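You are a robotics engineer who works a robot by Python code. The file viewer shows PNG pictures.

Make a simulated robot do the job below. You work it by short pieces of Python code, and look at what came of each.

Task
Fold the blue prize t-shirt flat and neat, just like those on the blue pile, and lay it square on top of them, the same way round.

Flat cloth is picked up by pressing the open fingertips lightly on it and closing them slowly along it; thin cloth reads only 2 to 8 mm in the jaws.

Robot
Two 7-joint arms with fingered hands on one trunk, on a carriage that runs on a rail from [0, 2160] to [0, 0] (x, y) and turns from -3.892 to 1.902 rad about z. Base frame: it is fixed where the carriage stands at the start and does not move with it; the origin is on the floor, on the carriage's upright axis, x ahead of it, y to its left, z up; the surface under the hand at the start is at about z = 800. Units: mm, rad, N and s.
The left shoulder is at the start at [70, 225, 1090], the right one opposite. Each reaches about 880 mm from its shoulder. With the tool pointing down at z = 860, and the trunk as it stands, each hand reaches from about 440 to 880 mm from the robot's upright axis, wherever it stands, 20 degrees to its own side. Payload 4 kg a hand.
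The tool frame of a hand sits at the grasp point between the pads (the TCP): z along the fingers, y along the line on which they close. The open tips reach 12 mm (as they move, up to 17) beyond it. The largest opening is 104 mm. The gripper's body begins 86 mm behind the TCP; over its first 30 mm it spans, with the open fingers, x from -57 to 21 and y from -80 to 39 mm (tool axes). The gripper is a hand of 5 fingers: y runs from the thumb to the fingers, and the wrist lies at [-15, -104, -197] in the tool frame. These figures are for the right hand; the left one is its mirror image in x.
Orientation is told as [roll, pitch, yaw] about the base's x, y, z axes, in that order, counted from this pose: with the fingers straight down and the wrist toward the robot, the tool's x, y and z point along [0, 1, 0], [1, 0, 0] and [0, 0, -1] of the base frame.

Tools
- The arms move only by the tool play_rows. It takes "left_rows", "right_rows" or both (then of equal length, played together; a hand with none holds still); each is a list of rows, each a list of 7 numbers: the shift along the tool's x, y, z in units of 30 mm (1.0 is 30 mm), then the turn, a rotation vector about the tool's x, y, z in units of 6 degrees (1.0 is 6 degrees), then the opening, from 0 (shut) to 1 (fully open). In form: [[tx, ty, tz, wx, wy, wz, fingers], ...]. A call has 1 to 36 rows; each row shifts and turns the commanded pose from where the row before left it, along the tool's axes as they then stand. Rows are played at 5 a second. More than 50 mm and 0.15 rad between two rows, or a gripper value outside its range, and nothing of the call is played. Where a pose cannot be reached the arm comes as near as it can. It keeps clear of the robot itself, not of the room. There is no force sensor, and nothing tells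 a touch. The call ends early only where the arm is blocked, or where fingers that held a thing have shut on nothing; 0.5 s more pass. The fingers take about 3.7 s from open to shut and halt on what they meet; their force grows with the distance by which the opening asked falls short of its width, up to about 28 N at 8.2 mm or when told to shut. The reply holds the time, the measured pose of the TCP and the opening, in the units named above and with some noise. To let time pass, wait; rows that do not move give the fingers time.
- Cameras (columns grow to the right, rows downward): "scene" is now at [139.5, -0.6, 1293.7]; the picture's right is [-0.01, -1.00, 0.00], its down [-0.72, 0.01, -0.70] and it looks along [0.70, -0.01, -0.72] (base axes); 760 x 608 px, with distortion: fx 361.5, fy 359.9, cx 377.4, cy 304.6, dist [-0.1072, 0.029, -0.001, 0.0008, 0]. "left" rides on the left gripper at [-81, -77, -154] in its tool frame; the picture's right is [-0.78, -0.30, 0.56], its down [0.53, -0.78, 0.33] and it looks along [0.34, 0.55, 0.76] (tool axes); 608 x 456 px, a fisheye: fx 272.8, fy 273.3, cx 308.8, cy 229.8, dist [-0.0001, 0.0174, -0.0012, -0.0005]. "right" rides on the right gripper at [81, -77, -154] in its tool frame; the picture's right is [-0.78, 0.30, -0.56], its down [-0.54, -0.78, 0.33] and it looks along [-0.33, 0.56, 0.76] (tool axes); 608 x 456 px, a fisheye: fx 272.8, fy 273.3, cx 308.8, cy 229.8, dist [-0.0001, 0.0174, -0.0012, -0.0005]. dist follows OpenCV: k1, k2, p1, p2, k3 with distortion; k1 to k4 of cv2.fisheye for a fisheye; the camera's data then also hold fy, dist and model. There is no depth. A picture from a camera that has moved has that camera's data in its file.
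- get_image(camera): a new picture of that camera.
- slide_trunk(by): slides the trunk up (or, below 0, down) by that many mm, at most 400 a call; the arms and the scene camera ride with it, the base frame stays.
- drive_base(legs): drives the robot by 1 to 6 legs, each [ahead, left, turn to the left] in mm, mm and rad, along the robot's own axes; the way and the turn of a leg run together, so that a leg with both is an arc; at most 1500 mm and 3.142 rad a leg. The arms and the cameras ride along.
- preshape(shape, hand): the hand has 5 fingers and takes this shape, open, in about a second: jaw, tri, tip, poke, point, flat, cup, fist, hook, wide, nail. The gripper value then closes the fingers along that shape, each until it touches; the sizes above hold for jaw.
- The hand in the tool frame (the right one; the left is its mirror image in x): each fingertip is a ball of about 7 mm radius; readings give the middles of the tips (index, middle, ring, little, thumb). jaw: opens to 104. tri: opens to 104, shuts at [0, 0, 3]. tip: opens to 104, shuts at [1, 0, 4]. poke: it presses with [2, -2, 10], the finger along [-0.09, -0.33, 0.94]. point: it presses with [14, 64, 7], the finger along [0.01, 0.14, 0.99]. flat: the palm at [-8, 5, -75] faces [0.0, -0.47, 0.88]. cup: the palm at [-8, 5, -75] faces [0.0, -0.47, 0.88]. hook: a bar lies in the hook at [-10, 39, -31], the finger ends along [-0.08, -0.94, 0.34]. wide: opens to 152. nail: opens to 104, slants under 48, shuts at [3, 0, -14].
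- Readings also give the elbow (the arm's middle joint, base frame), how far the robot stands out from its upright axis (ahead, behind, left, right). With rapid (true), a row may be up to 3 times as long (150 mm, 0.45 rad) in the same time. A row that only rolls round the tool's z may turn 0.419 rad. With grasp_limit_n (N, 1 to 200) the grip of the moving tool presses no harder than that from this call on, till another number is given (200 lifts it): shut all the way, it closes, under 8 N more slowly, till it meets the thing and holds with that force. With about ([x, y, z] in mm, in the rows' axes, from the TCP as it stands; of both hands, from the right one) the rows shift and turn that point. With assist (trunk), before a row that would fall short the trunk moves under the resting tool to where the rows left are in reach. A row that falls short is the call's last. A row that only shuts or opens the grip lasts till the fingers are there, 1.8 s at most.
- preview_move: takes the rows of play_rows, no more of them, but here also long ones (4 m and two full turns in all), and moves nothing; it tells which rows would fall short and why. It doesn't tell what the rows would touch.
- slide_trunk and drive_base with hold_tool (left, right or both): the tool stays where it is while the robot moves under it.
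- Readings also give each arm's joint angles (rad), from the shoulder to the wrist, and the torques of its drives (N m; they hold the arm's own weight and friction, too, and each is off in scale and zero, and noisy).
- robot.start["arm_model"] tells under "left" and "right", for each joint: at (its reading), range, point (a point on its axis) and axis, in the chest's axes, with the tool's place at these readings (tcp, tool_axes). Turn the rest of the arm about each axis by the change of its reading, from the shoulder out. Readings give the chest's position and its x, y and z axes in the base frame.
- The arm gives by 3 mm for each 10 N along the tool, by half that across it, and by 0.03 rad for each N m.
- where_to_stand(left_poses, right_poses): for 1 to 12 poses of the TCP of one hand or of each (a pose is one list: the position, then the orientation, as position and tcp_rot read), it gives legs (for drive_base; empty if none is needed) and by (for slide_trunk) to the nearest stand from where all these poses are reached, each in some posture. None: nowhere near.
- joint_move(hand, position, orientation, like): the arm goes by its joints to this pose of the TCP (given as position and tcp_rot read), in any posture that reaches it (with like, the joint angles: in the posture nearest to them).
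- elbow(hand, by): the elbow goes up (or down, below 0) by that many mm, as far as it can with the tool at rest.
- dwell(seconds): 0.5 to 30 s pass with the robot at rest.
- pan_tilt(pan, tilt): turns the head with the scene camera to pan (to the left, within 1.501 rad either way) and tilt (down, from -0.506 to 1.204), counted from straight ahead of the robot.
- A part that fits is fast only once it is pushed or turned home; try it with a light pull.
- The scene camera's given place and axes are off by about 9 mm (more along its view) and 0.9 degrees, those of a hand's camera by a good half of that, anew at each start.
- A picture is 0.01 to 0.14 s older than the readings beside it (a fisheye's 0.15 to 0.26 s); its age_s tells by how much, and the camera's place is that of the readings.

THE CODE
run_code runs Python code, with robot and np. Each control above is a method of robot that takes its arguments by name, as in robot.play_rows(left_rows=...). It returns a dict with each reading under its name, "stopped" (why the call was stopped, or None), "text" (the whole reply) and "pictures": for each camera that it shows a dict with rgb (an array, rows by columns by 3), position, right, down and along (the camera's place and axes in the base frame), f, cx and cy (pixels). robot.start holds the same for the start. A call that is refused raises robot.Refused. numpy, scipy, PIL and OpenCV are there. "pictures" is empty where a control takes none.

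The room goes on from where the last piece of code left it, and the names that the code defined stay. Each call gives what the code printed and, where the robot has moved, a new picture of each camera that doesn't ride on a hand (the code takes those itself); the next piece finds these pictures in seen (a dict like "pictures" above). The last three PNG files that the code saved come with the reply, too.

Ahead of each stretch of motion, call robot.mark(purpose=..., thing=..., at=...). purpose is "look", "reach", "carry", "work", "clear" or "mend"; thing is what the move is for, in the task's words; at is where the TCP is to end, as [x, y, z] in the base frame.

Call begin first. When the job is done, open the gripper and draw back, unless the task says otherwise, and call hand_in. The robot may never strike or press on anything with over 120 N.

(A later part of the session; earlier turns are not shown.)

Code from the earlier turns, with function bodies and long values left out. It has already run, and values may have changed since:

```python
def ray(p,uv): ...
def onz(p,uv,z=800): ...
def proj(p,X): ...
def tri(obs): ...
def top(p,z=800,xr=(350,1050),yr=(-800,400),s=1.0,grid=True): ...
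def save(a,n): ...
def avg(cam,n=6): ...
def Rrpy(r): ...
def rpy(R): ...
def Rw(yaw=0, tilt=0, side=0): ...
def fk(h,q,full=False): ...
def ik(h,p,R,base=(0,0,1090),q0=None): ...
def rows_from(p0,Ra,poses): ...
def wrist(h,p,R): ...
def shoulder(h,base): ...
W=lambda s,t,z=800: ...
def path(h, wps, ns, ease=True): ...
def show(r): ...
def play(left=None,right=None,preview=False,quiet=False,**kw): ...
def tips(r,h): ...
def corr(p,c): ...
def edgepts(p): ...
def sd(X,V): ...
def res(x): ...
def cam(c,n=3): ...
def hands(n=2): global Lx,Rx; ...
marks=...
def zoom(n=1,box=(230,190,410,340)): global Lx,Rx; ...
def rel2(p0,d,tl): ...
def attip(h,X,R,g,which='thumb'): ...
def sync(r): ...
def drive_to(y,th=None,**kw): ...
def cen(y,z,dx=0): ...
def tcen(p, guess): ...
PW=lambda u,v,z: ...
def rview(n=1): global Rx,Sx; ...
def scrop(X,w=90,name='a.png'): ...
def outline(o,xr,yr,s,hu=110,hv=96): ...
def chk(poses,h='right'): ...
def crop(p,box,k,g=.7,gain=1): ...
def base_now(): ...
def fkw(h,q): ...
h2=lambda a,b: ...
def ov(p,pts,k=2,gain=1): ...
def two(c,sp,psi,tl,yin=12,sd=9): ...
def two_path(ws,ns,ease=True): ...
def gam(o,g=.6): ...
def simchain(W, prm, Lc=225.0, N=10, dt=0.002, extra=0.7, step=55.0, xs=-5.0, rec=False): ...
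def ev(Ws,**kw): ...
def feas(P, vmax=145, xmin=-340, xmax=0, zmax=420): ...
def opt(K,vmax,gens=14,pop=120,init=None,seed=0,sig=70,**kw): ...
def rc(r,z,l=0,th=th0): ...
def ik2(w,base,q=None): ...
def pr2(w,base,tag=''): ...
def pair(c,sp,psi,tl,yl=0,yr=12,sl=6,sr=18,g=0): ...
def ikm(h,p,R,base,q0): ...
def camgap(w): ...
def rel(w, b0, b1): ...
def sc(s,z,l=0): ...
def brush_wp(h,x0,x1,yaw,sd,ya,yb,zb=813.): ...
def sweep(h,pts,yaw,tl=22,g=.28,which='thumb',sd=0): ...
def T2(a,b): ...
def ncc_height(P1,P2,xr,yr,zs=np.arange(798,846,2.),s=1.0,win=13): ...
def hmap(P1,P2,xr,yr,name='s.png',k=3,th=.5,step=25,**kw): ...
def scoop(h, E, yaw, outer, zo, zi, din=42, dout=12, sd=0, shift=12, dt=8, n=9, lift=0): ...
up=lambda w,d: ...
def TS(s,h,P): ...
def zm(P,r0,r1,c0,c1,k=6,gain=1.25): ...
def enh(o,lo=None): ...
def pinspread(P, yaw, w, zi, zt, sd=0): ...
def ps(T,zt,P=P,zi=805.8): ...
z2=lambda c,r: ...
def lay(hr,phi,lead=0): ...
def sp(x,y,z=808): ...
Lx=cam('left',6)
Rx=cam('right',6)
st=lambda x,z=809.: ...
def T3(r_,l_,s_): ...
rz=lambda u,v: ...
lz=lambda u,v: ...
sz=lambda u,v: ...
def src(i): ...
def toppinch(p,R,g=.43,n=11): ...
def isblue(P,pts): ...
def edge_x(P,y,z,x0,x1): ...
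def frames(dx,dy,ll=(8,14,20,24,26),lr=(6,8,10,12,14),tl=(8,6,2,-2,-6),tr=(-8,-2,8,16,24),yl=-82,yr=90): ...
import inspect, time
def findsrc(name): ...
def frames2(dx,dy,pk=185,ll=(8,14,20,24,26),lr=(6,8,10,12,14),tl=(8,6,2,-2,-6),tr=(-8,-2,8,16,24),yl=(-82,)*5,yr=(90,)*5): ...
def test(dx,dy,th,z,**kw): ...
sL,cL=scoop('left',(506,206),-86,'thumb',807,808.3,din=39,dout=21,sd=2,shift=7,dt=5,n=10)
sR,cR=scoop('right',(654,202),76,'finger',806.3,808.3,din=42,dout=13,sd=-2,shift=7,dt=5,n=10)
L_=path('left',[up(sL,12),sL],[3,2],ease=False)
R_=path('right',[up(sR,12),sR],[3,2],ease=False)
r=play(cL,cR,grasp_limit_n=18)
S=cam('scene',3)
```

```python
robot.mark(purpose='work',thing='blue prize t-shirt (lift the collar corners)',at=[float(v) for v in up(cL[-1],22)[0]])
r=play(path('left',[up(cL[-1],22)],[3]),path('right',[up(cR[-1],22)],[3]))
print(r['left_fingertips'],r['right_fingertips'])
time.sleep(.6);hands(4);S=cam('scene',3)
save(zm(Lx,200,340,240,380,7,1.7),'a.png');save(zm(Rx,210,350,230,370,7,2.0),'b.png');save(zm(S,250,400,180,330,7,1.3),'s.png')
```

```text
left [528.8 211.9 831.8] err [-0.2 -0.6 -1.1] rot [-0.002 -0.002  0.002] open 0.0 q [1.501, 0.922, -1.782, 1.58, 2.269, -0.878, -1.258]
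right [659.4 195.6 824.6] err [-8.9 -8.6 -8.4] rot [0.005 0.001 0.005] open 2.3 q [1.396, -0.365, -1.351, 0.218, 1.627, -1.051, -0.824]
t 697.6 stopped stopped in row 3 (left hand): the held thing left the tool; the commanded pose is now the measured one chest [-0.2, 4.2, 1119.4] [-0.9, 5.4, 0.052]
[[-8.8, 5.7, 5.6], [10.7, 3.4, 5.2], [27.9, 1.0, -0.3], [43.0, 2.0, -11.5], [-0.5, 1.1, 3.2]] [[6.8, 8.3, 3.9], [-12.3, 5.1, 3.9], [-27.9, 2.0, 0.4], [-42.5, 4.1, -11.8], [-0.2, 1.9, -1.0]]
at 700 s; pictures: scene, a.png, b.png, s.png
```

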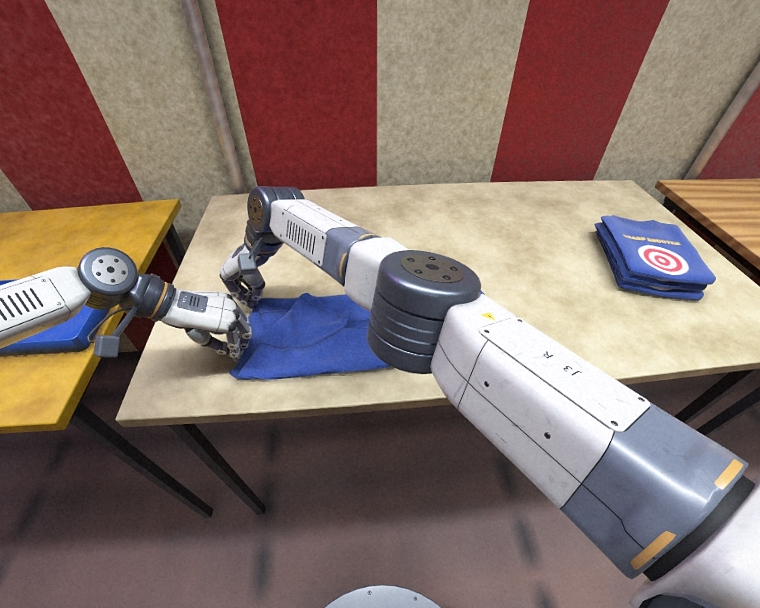

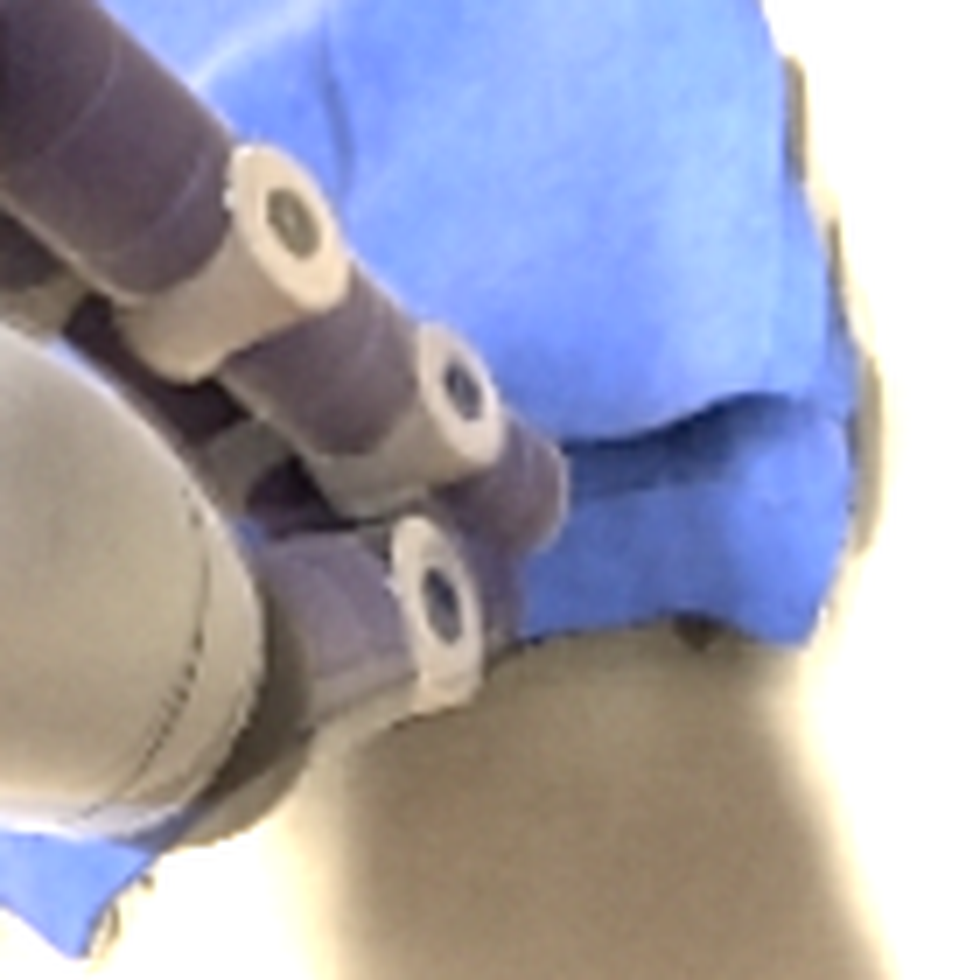

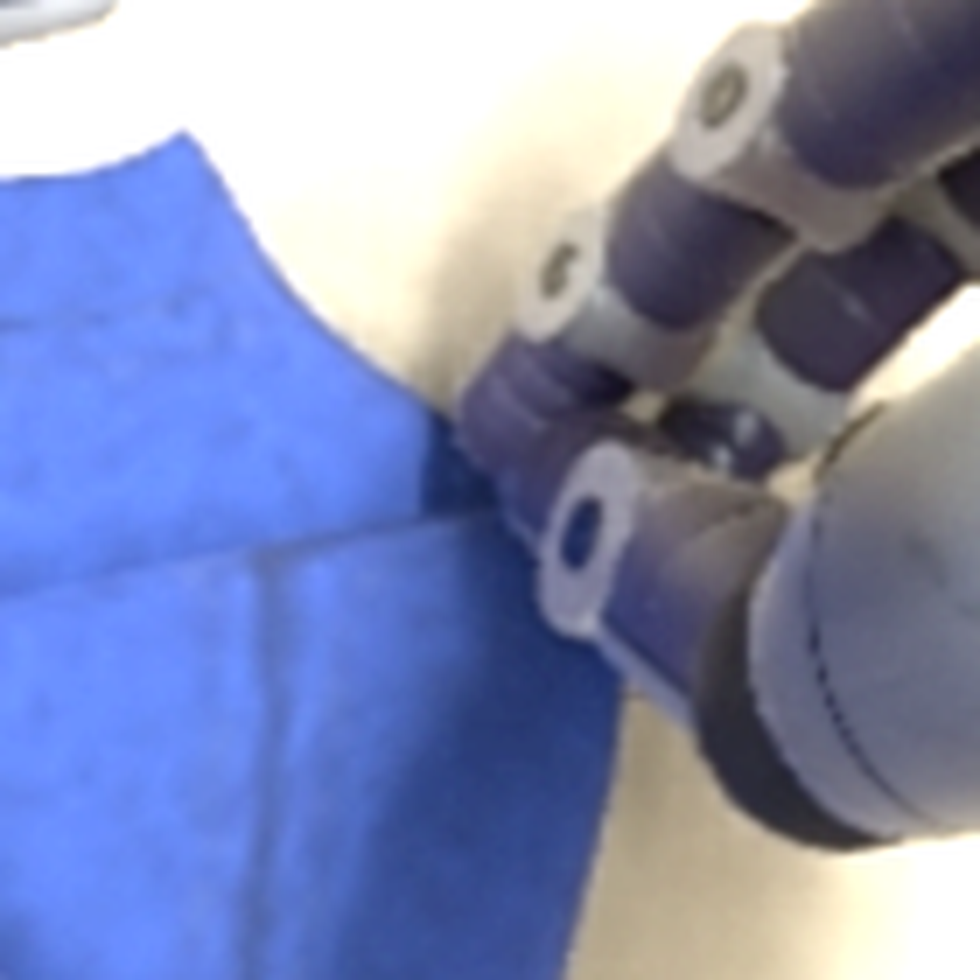

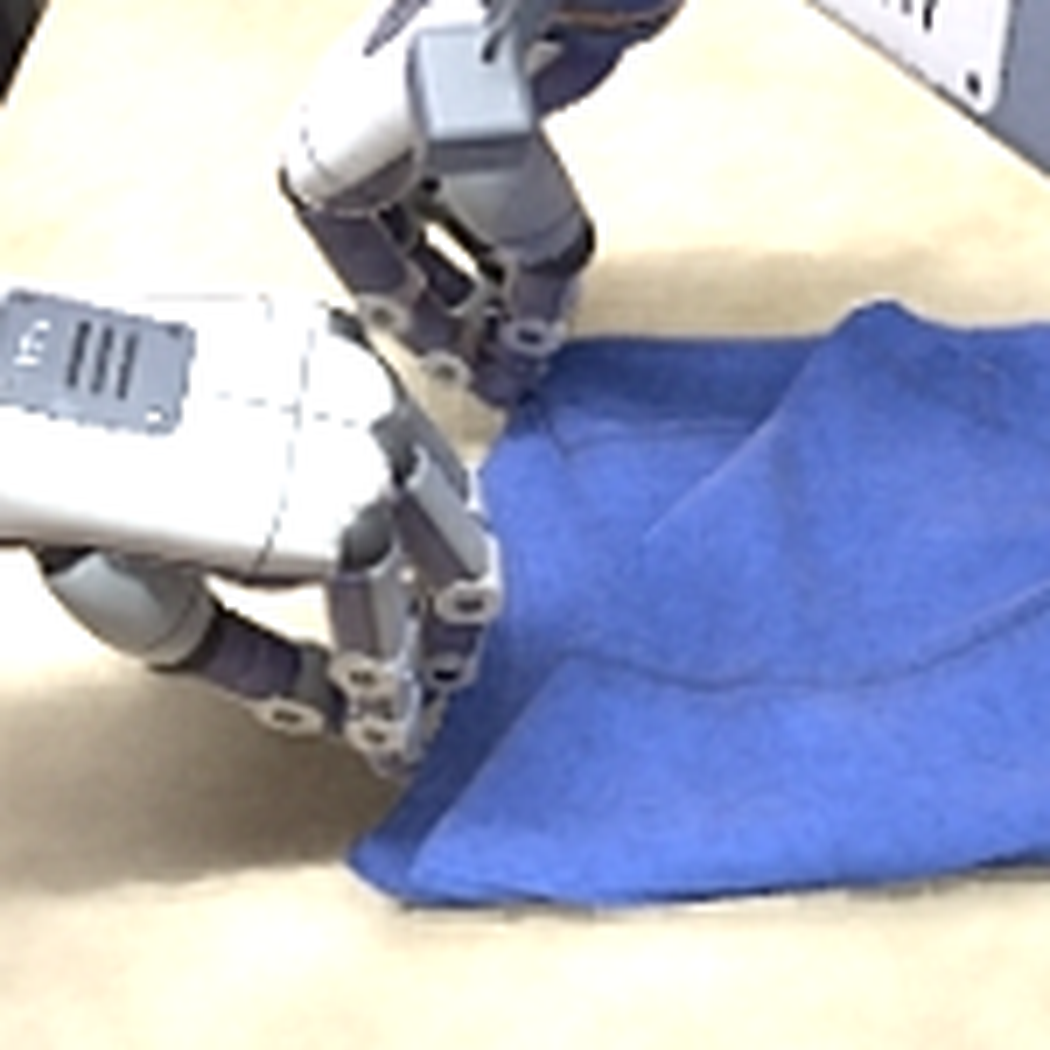

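```python
sync(r)
xr=(450,720);yr=(60,290)
tp=np.vstack([tips(r,'left'),tips(r,'right')])
save(np.hstack([marks(np.clip(top(P,z=808,xr=xr,yr=yr,s=2.6)*g_,0,255).astype(np.uint8),tp,xr,yr,2.6) for P,g_ in [(Lx,1.2),(Rx,1.5),(S,1.2)]]),'s.png')
save(zm(Lx,290,380,170,290,9,1.8),'a.png')
save(top(S,812,(420,800),(-330,300),2),'b.png')
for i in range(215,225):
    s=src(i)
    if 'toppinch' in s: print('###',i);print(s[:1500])
```

```text
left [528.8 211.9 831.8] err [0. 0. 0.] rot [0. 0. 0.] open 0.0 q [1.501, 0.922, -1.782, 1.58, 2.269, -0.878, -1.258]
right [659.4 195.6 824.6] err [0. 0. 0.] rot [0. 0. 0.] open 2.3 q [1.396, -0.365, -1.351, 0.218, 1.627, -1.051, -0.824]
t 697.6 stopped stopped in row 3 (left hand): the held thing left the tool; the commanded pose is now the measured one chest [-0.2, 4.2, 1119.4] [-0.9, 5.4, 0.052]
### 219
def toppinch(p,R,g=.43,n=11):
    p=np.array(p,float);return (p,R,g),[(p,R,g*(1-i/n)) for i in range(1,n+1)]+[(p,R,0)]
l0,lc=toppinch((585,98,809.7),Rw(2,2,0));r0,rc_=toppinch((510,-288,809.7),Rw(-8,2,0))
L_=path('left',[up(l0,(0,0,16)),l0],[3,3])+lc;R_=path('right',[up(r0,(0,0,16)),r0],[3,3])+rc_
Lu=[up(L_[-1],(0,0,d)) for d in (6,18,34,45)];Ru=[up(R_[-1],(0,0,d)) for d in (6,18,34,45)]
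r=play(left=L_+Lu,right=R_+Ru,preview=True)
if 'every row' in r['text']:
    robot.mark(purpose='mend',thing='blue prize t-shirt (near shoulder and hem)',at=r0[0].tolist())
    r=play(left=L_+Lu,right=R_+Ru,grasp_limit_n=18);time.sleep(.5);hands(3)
at 700 s; pictures: s.png, a.png, b.png
```

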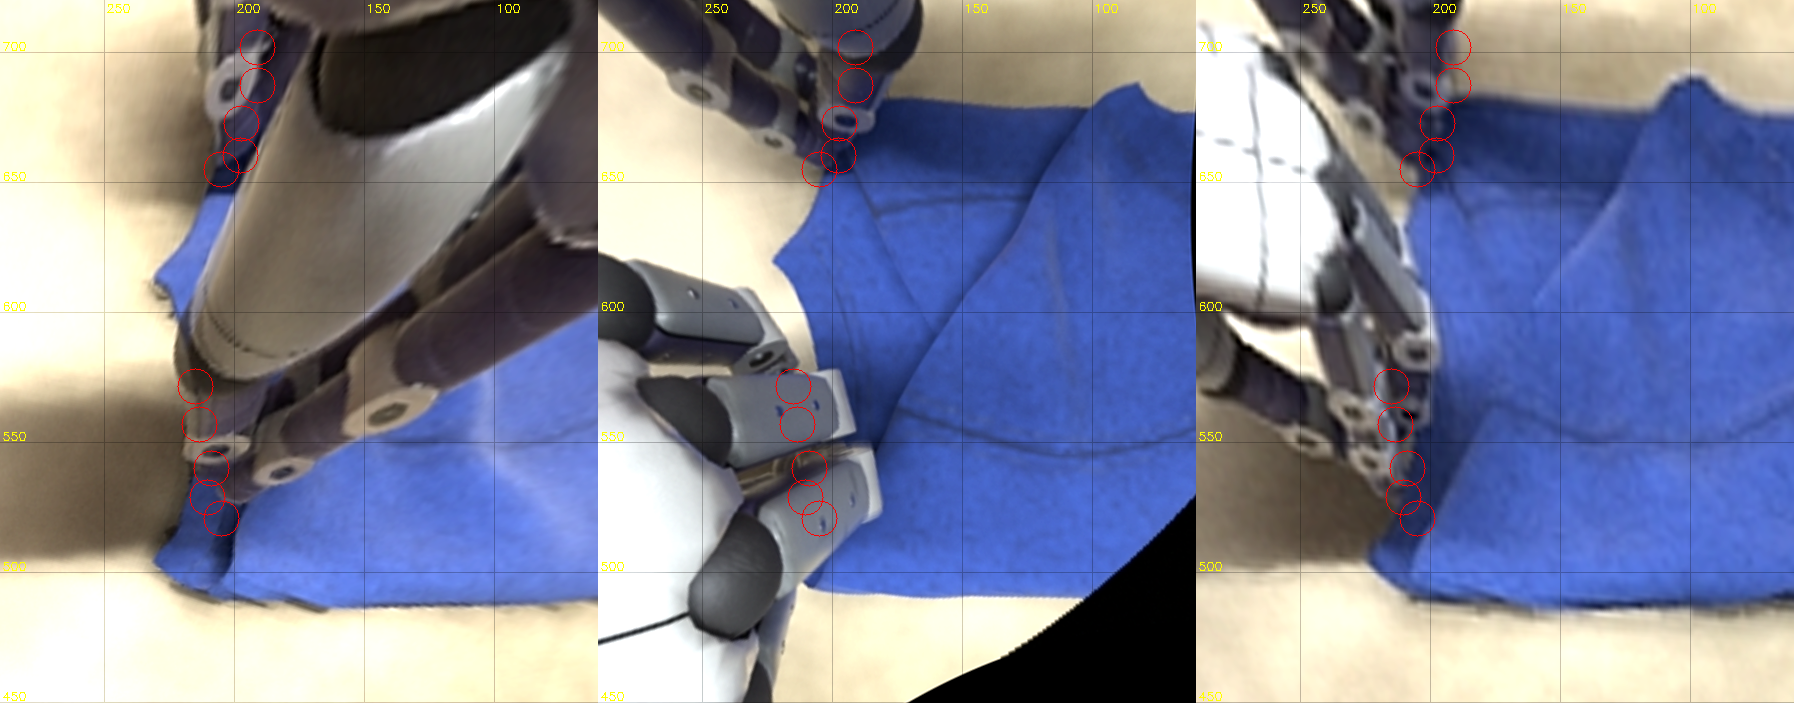

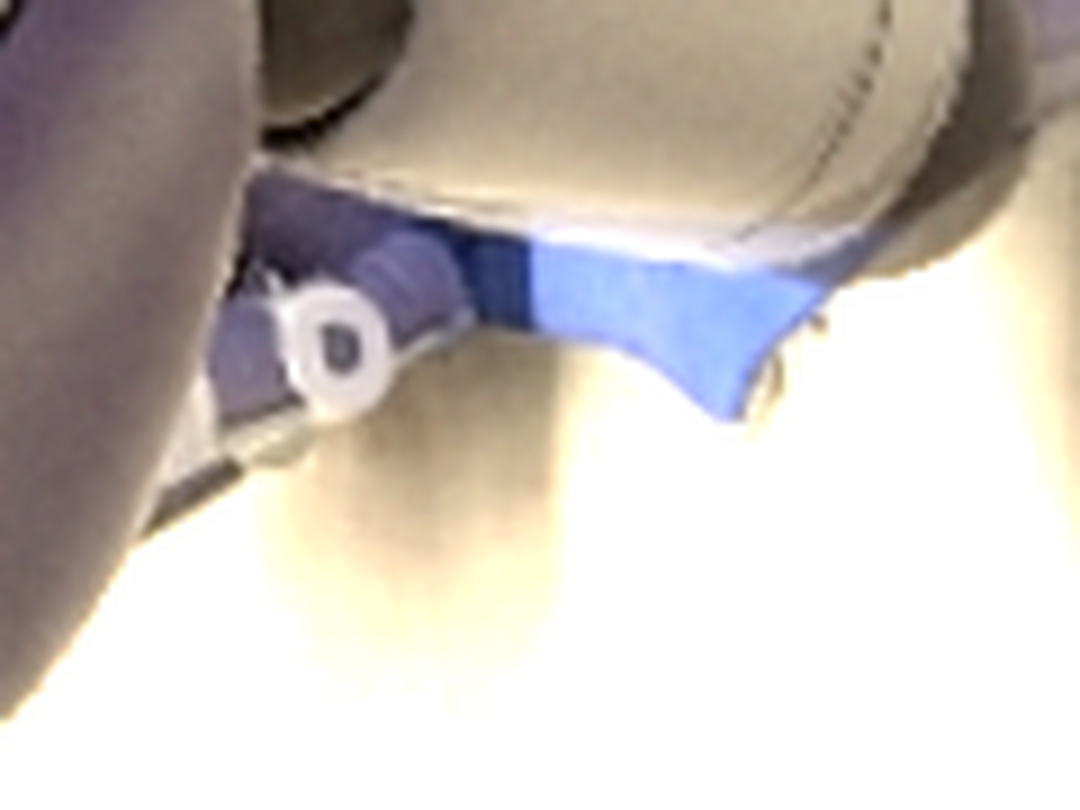

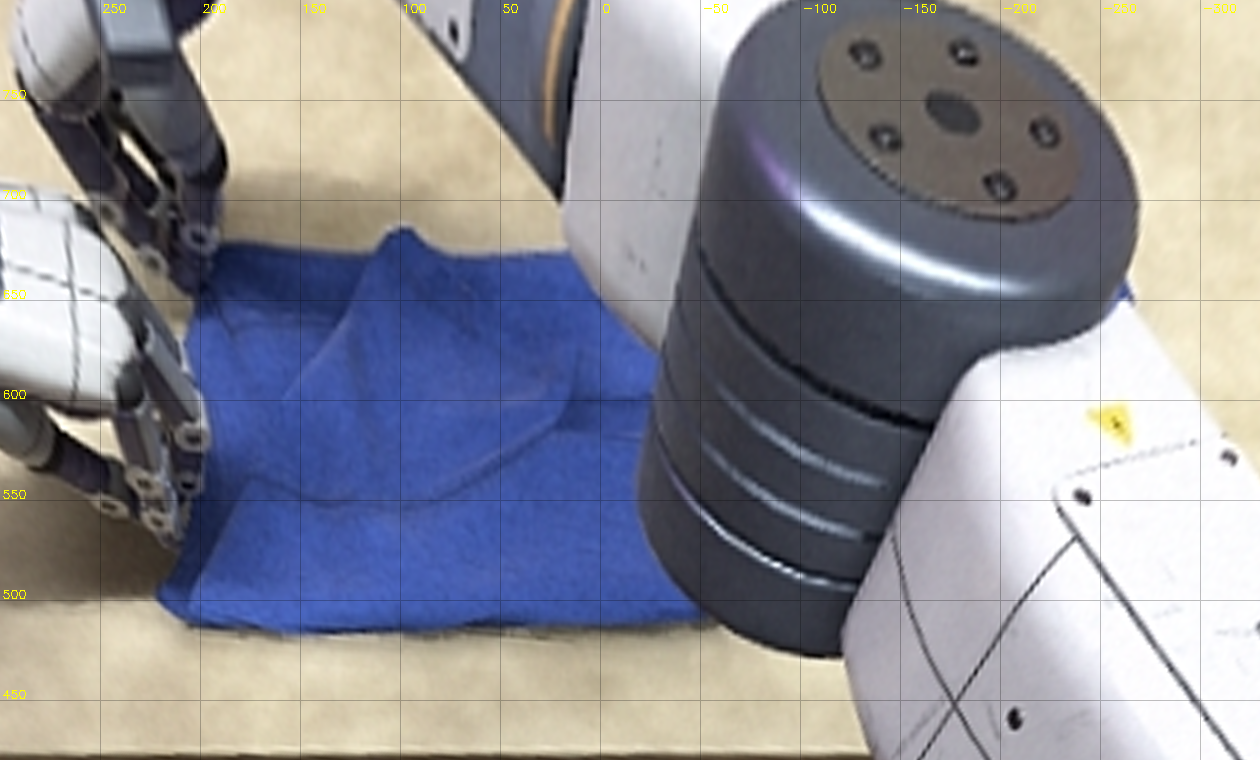

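```python
pl0=np.array([511,177.5,810.0]);n=11
l0=(pl0,Rw(-86,3.2,1),.44)
lc=[(pl0+[0,0,-.3*i/n],Rw(-86,3.2+3*i/n,1),.44*(1-i/n)) for i in range(1,n+1)];lc.append(lc[-1])
L_=path('left',[(pl0+[4,8,24],l0[1],.3),up(l0,(0,0,15)),l0],[3,3,3],ease=False)
RRh=(np.array([654,192,823.]),Rw(76,-5,-3),0)
R_=path('right',[RRh,RRh],[3,6],ease=False)
r=play(L_+lc,R_+[RRh]*len(lc),preview=True)
if 'every row' in r['text']:
    robot.mark(purpose='mend',thing='blue prize t-shirt (pinch the near collar corner again)',at=[float(v) for v in pl0])
    r=play(L_,R_,grasp_limit_n=18)
    print(tips(r,'left').round(1))
    time.sleep(.6);hands(3);S=cam('scene',3)
    save(zm(Lx,200,340,240,380,7,1.7),'a.png');save(zm(Rx,210,350,230,370,7,2.0),'b.png');save(zm(S,250,400,180,330,7,1.3),'s.png')
```

```text
left_rows 21 max mm 12.8 max rad 0.025
right_rows 21 max mm 3.1 max rad 0.008
every row is in reach
left [511.6 177.1 813.7] err [ 0.6 -0.4  3.7] rot [ 0.    -0.006  0.004] open 46.1 q [1.517, 0.859, -1.838, 1.662, 2.128, -0.799, -1.075]
right [653.5 192.  823.3] err [-0.5  0.   0.3] rot [0.    0.    0.002] open 2.3 q [1.367, -0.23, -1.395, 0.497, 1.571, -1.012, -0.665]
t 704.1 stopped None chest [-0.9, 3.9, 1119.6] [-0.9, 5.4, 0.052]
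[[508.3 146.7 811.6]
 [525.5 147.6 811.8]
 [541.3 149.5 816.9]
 [557.1 149.3 828.6]
 [508.9 207.  808.7]]
at 704 s; pictures: scene, a.png, b.png, s.png
```

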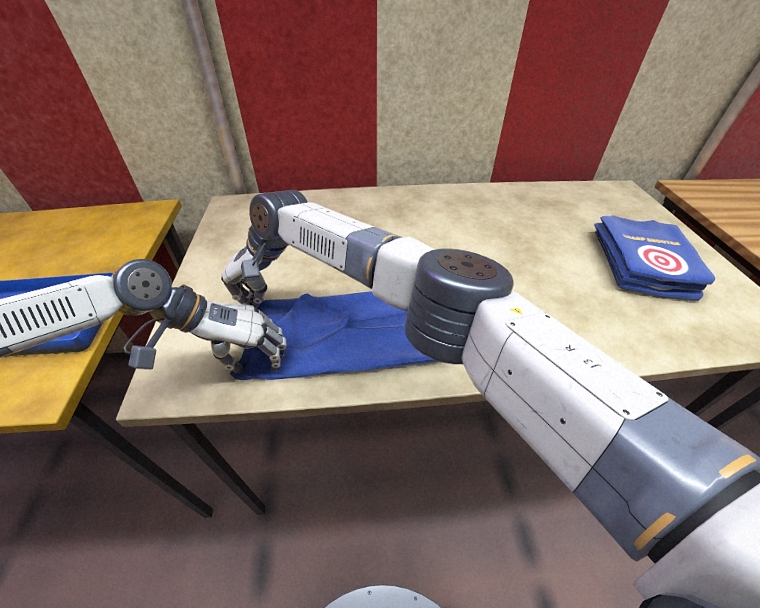

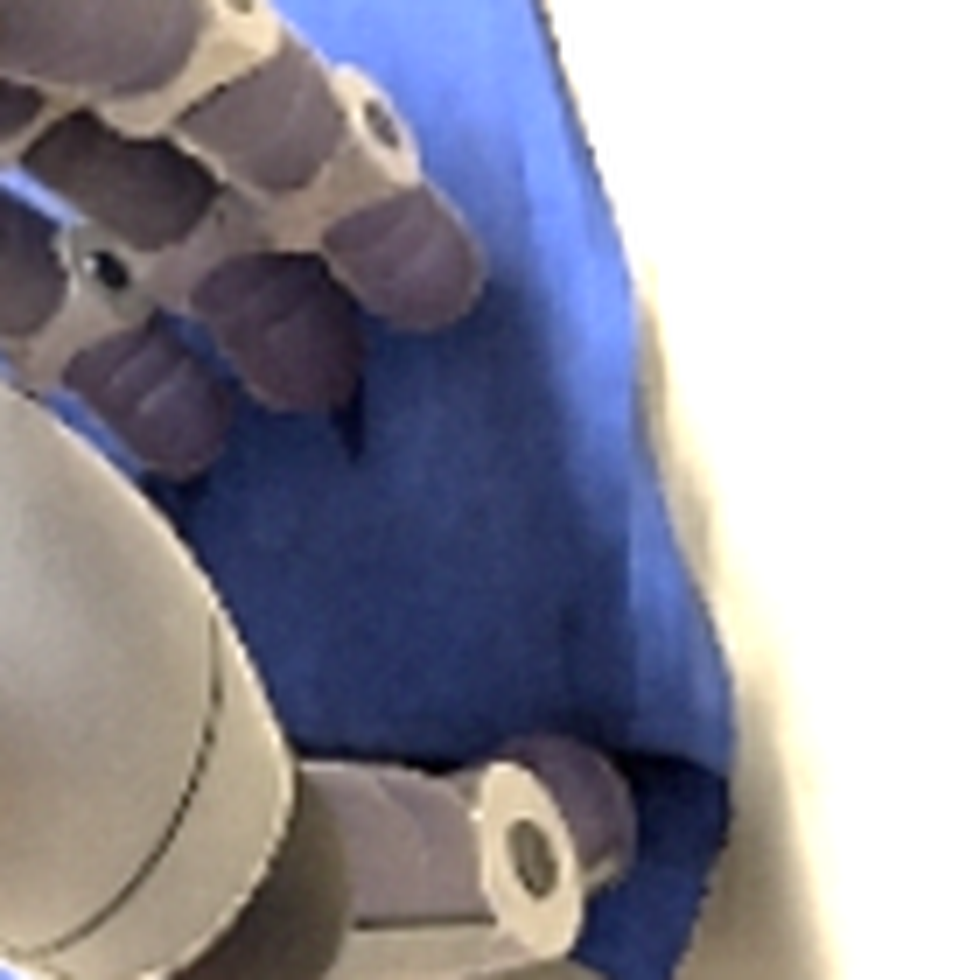

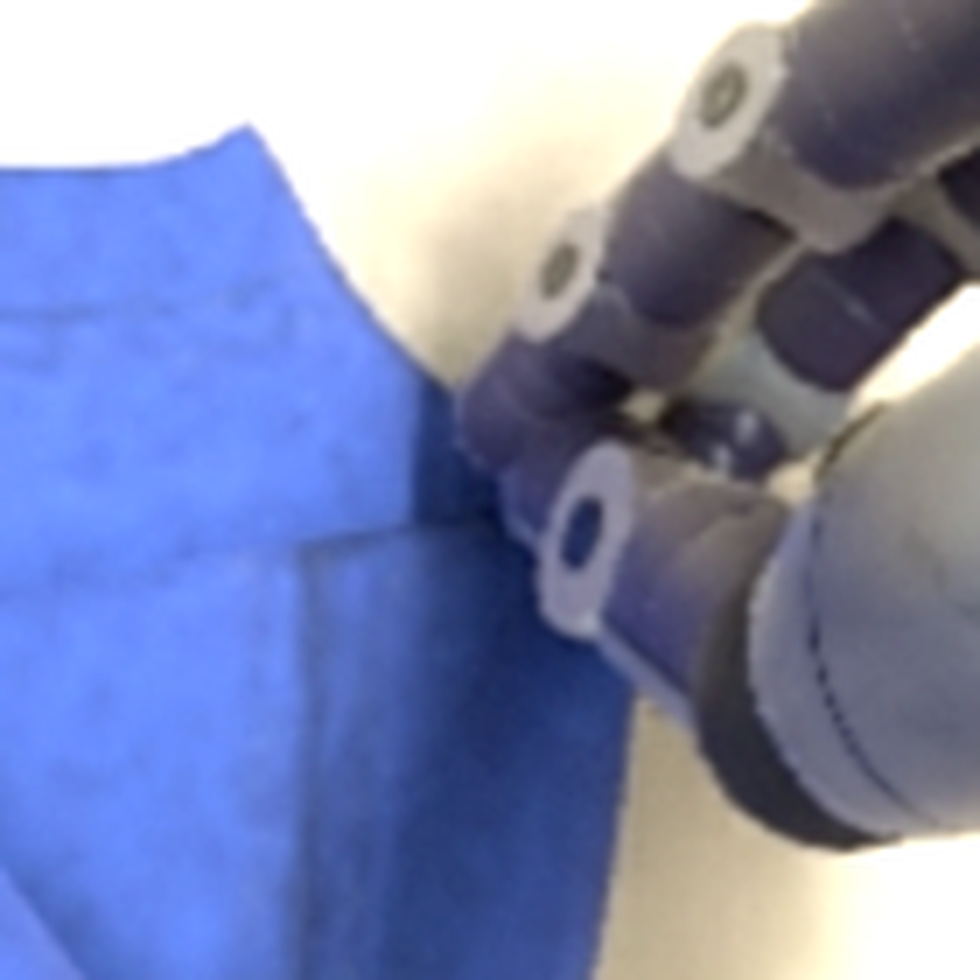

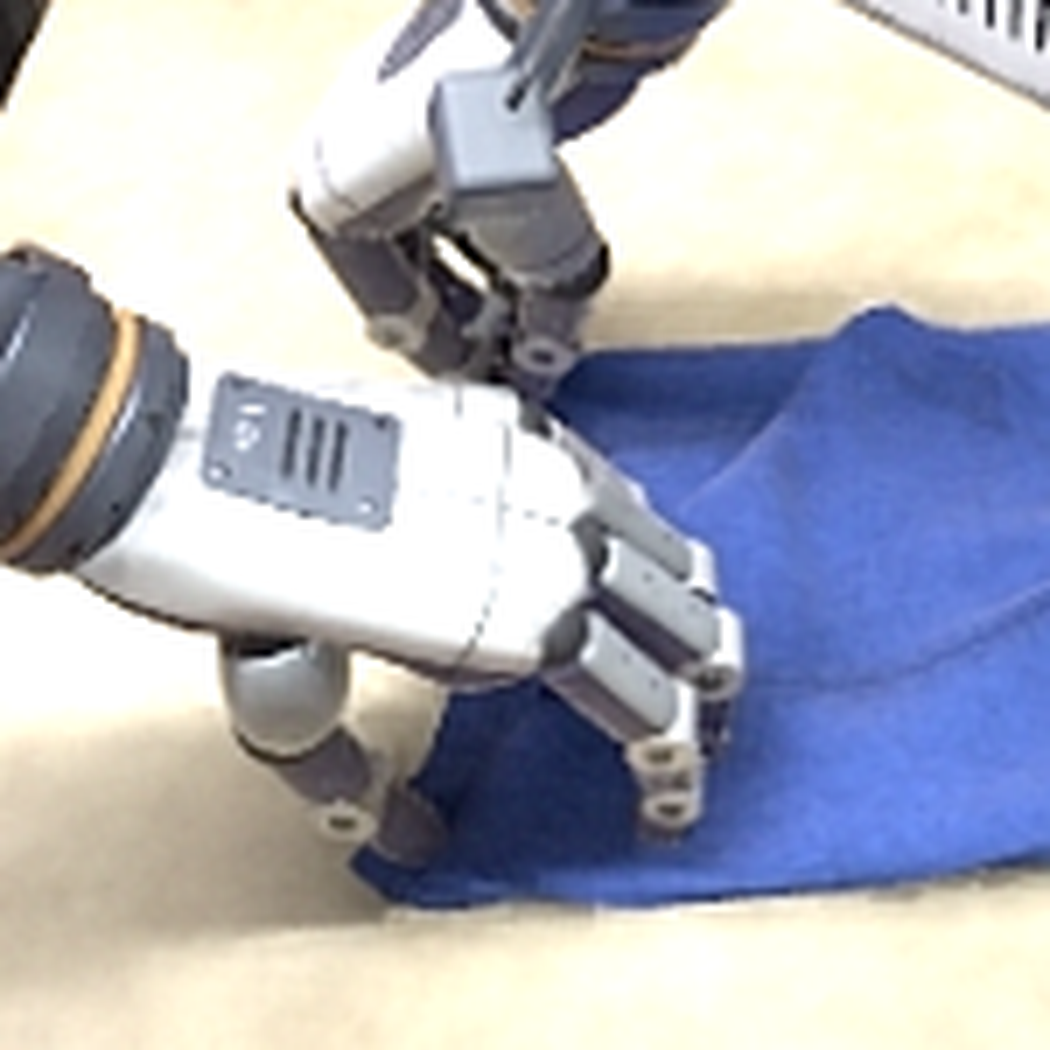

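```python
r=play(lc,None,grasp_limit_n=18)
print(r['left_fingertips'],r['right_fingertips'])
time.sleep(.6);hands(4);S=cam('scene',3)
save(zm(Lx,200,340,240,380,7,1.7),'a.png');save(zm(Rx,210,350,230,370,7,2.0),'b.png');save(zm(S,250,400,180,330,7,1.3),'s.png')
```

```text
left [511.4 176.5 812.4] err [ 0.4 -1.   2.7] rot [-0.004 -0.004  0.   ] open 9.9 q [1.478, 0.876, -1.812, 1.648, 2.194, -0.791, -1.157]
right [653.8 191.8 823. ] err [-0.2 -0.2  0. ] rot [0.    0.    0.002] open 2.3 q [1.365, -0.232, -1.395, 0.494, 1.571, -1.009, -0.668]
t 706.9 stopped None chest [-0.4, 3.7, 1121.3] [-0.9, 5.4, 0.052]
[[-6.5, 11.9, 2.8], [11.3, 9.8, 2.5], [27.7, 8.5, 0.2], [42.4, 9.4, -11.9], [-0.7, -3.2, -1.0]] [[6.8, 8.3, 3.9], [-12.3, 5.1, 3.9], [-27.9, 2.0, 0.4], [-42.5, 4.1, -11.8], [-0.2, 1.9, -1.0]]
at 707 s; pictures: scene, a.png, b.png, s.png
```

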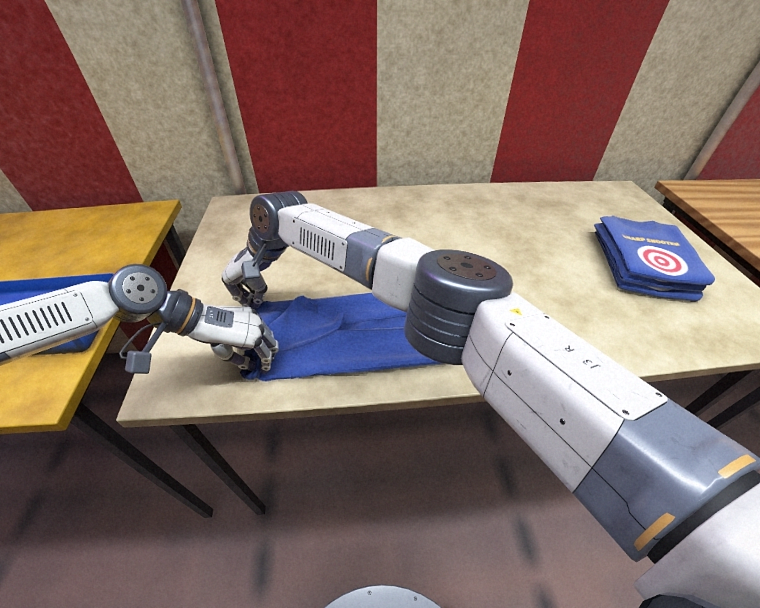

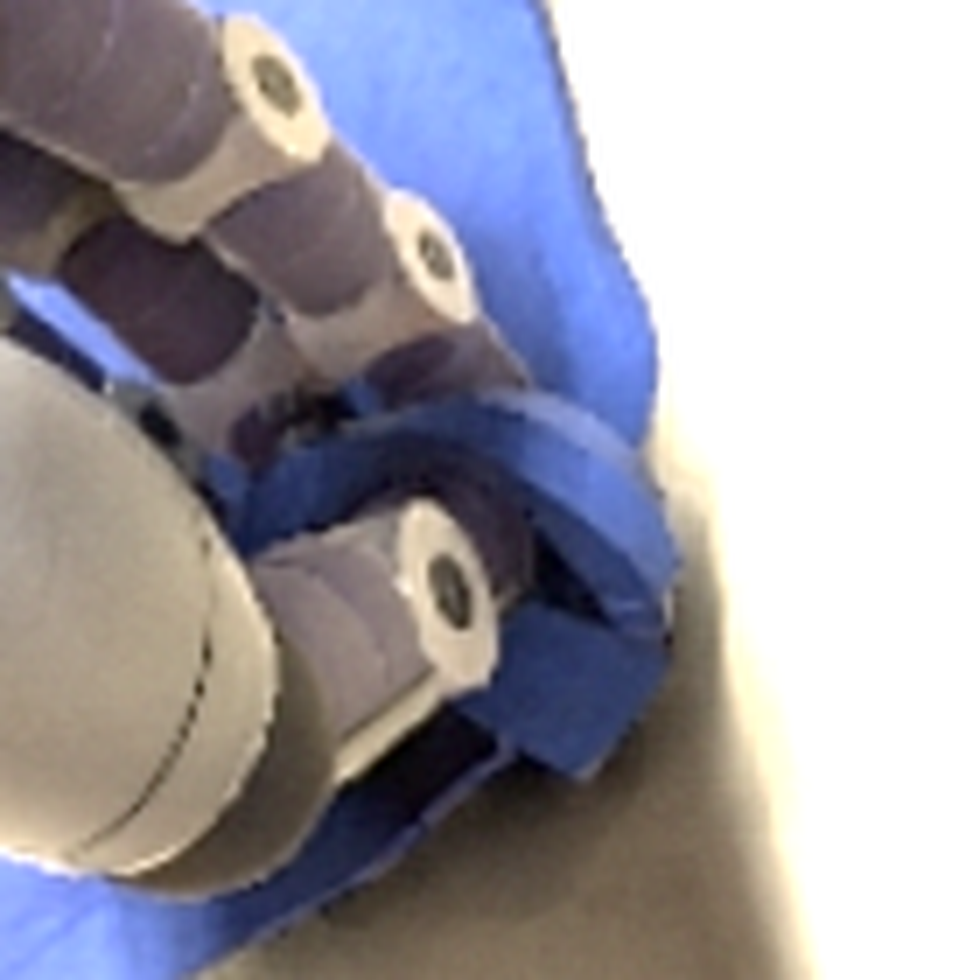

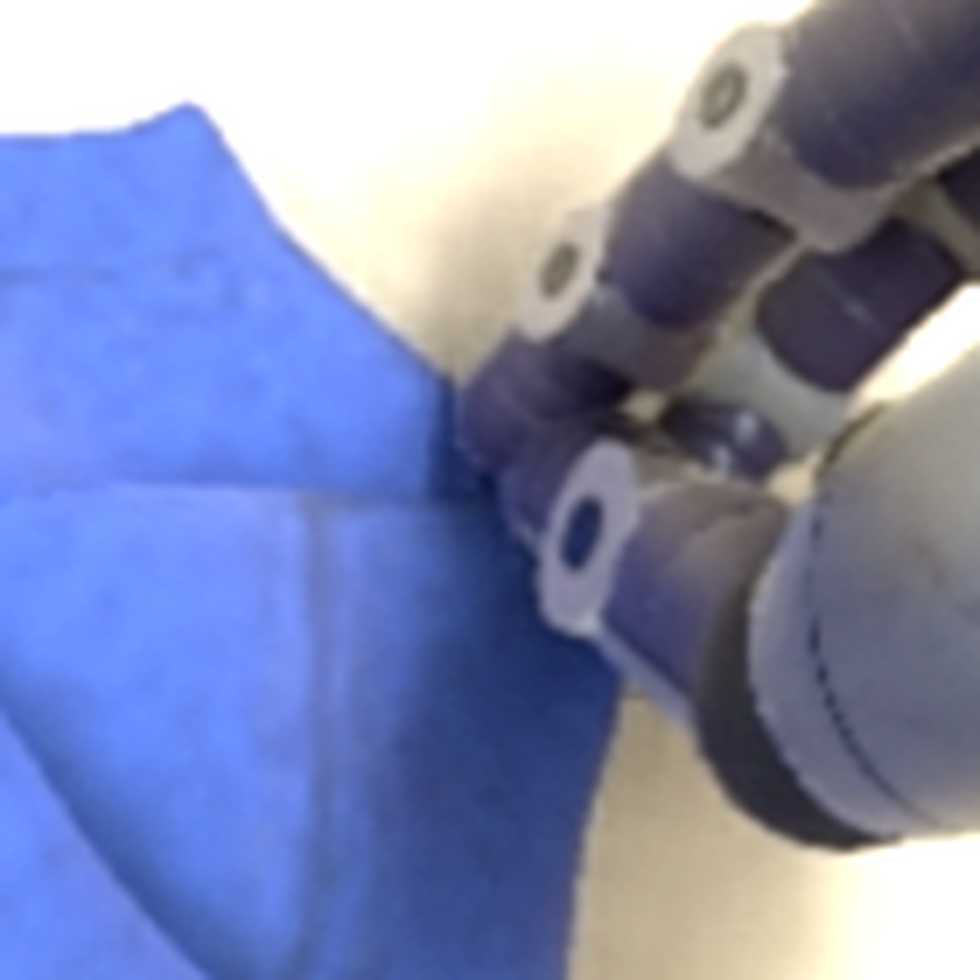

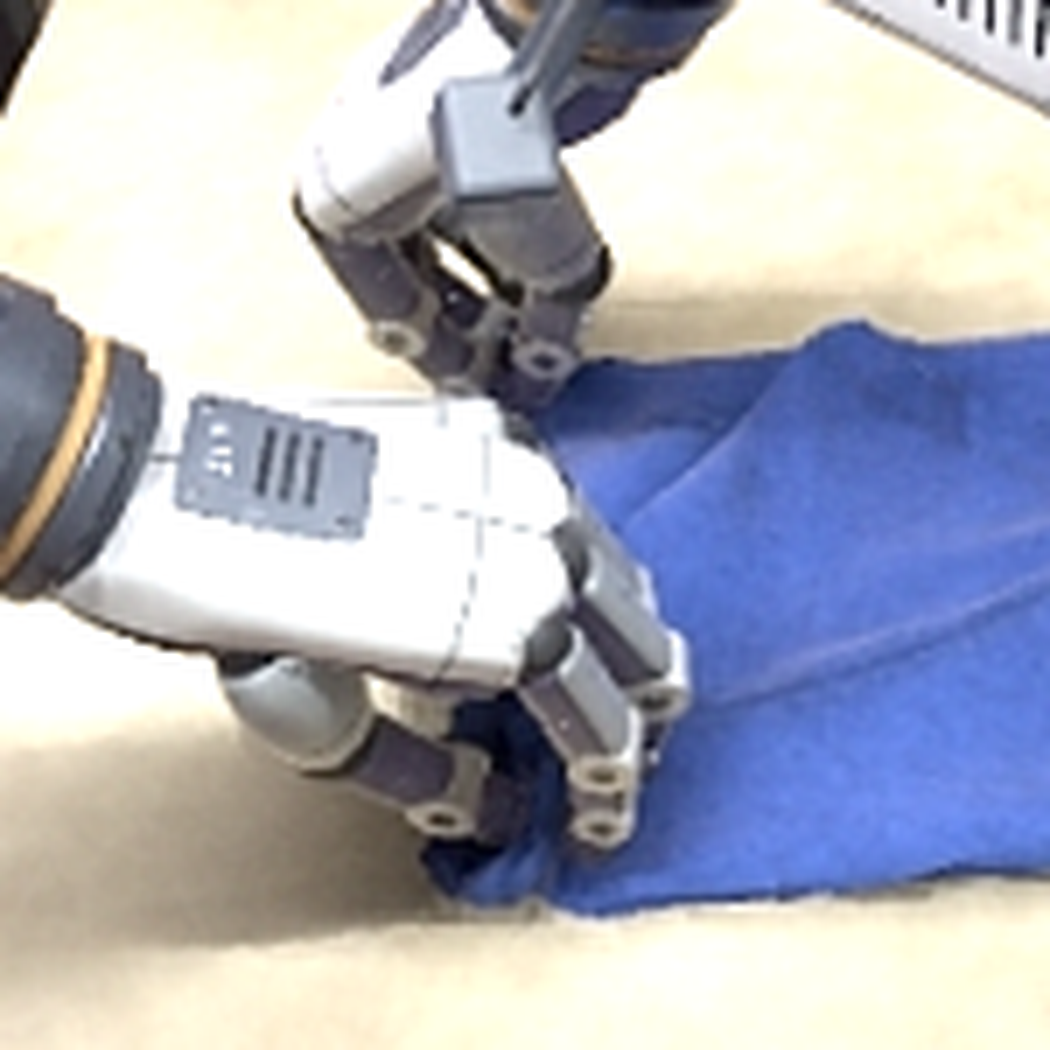

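```python
WL=[((511,170,828),Rw(-86,6,3),0),((513,130,872),Rw(-86,7,8),0)]
WR=[((658,180,852),Rw(77,-3,-5),0),((664,132,908),Rw(80,1,-8),0)]
L_=path('left',WL,[3,4]);R_=path('right',WR,[3,4])
r=play(L_,R_,preview=True)
if 'every row' in r['text']:
    robot.mark(purpose='work',thing='blue prize t-shirt (fold the collar half over the hem half)',at=[545,-200,835])
    r=play(L_,R_,grasp_limit_n=18)
    print(r['left_fingertips'],r['right_fingertips'])
    time.sleep(.6);hands(4);S=cam('scene',3)
    save(zm(S,220,400,190,430,5,1.3),'s.png')
```

```text
left_rows 7 max mm 20.8 max rad 0.026
right_rows 7 max mm 24.9 max rad 0.03
every row is in reach
left [513.4 130.1 872.5] err [0.4 0.1 0.5] rot [ 0.003 -0.    -0.002] open 4.3 q [1.637, 0.85, -1.85, 1.81, 2.059, -0.675, -0.927]
right [664.4 132.2 908.1] err [0.4 0.2 0.1] rot [-0.003  0.    -0.   ] open 0.0 q [1.468, 0.096, -1.415, 0.963, 1.632, -0.995, -0.595]
t 709.2 stopped stopped in row 7 (right hand): the held thing left the tool; the commanded pose is now the measured one chest [0.1, 4.3, 1119.6] [-0.9, 5.5, 0.052]
[[-7.7, 10.5, 4.3], [9.7, 8.8, 4.2], [28.5, 3.9, 1.1], [42.2, 6.3, -11.4], [-1.6, -2.7, -0.3]] [[5.5, 5.6, 5.5], [-11.4, 2.8, 3.0], [-27.0, 4.5, 0.2], [-42.5, 5.4, -12.6], [0.2, -2.3, 1.6]]
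at 709 s; pictures: scene, a.png, b.png, s.png
```

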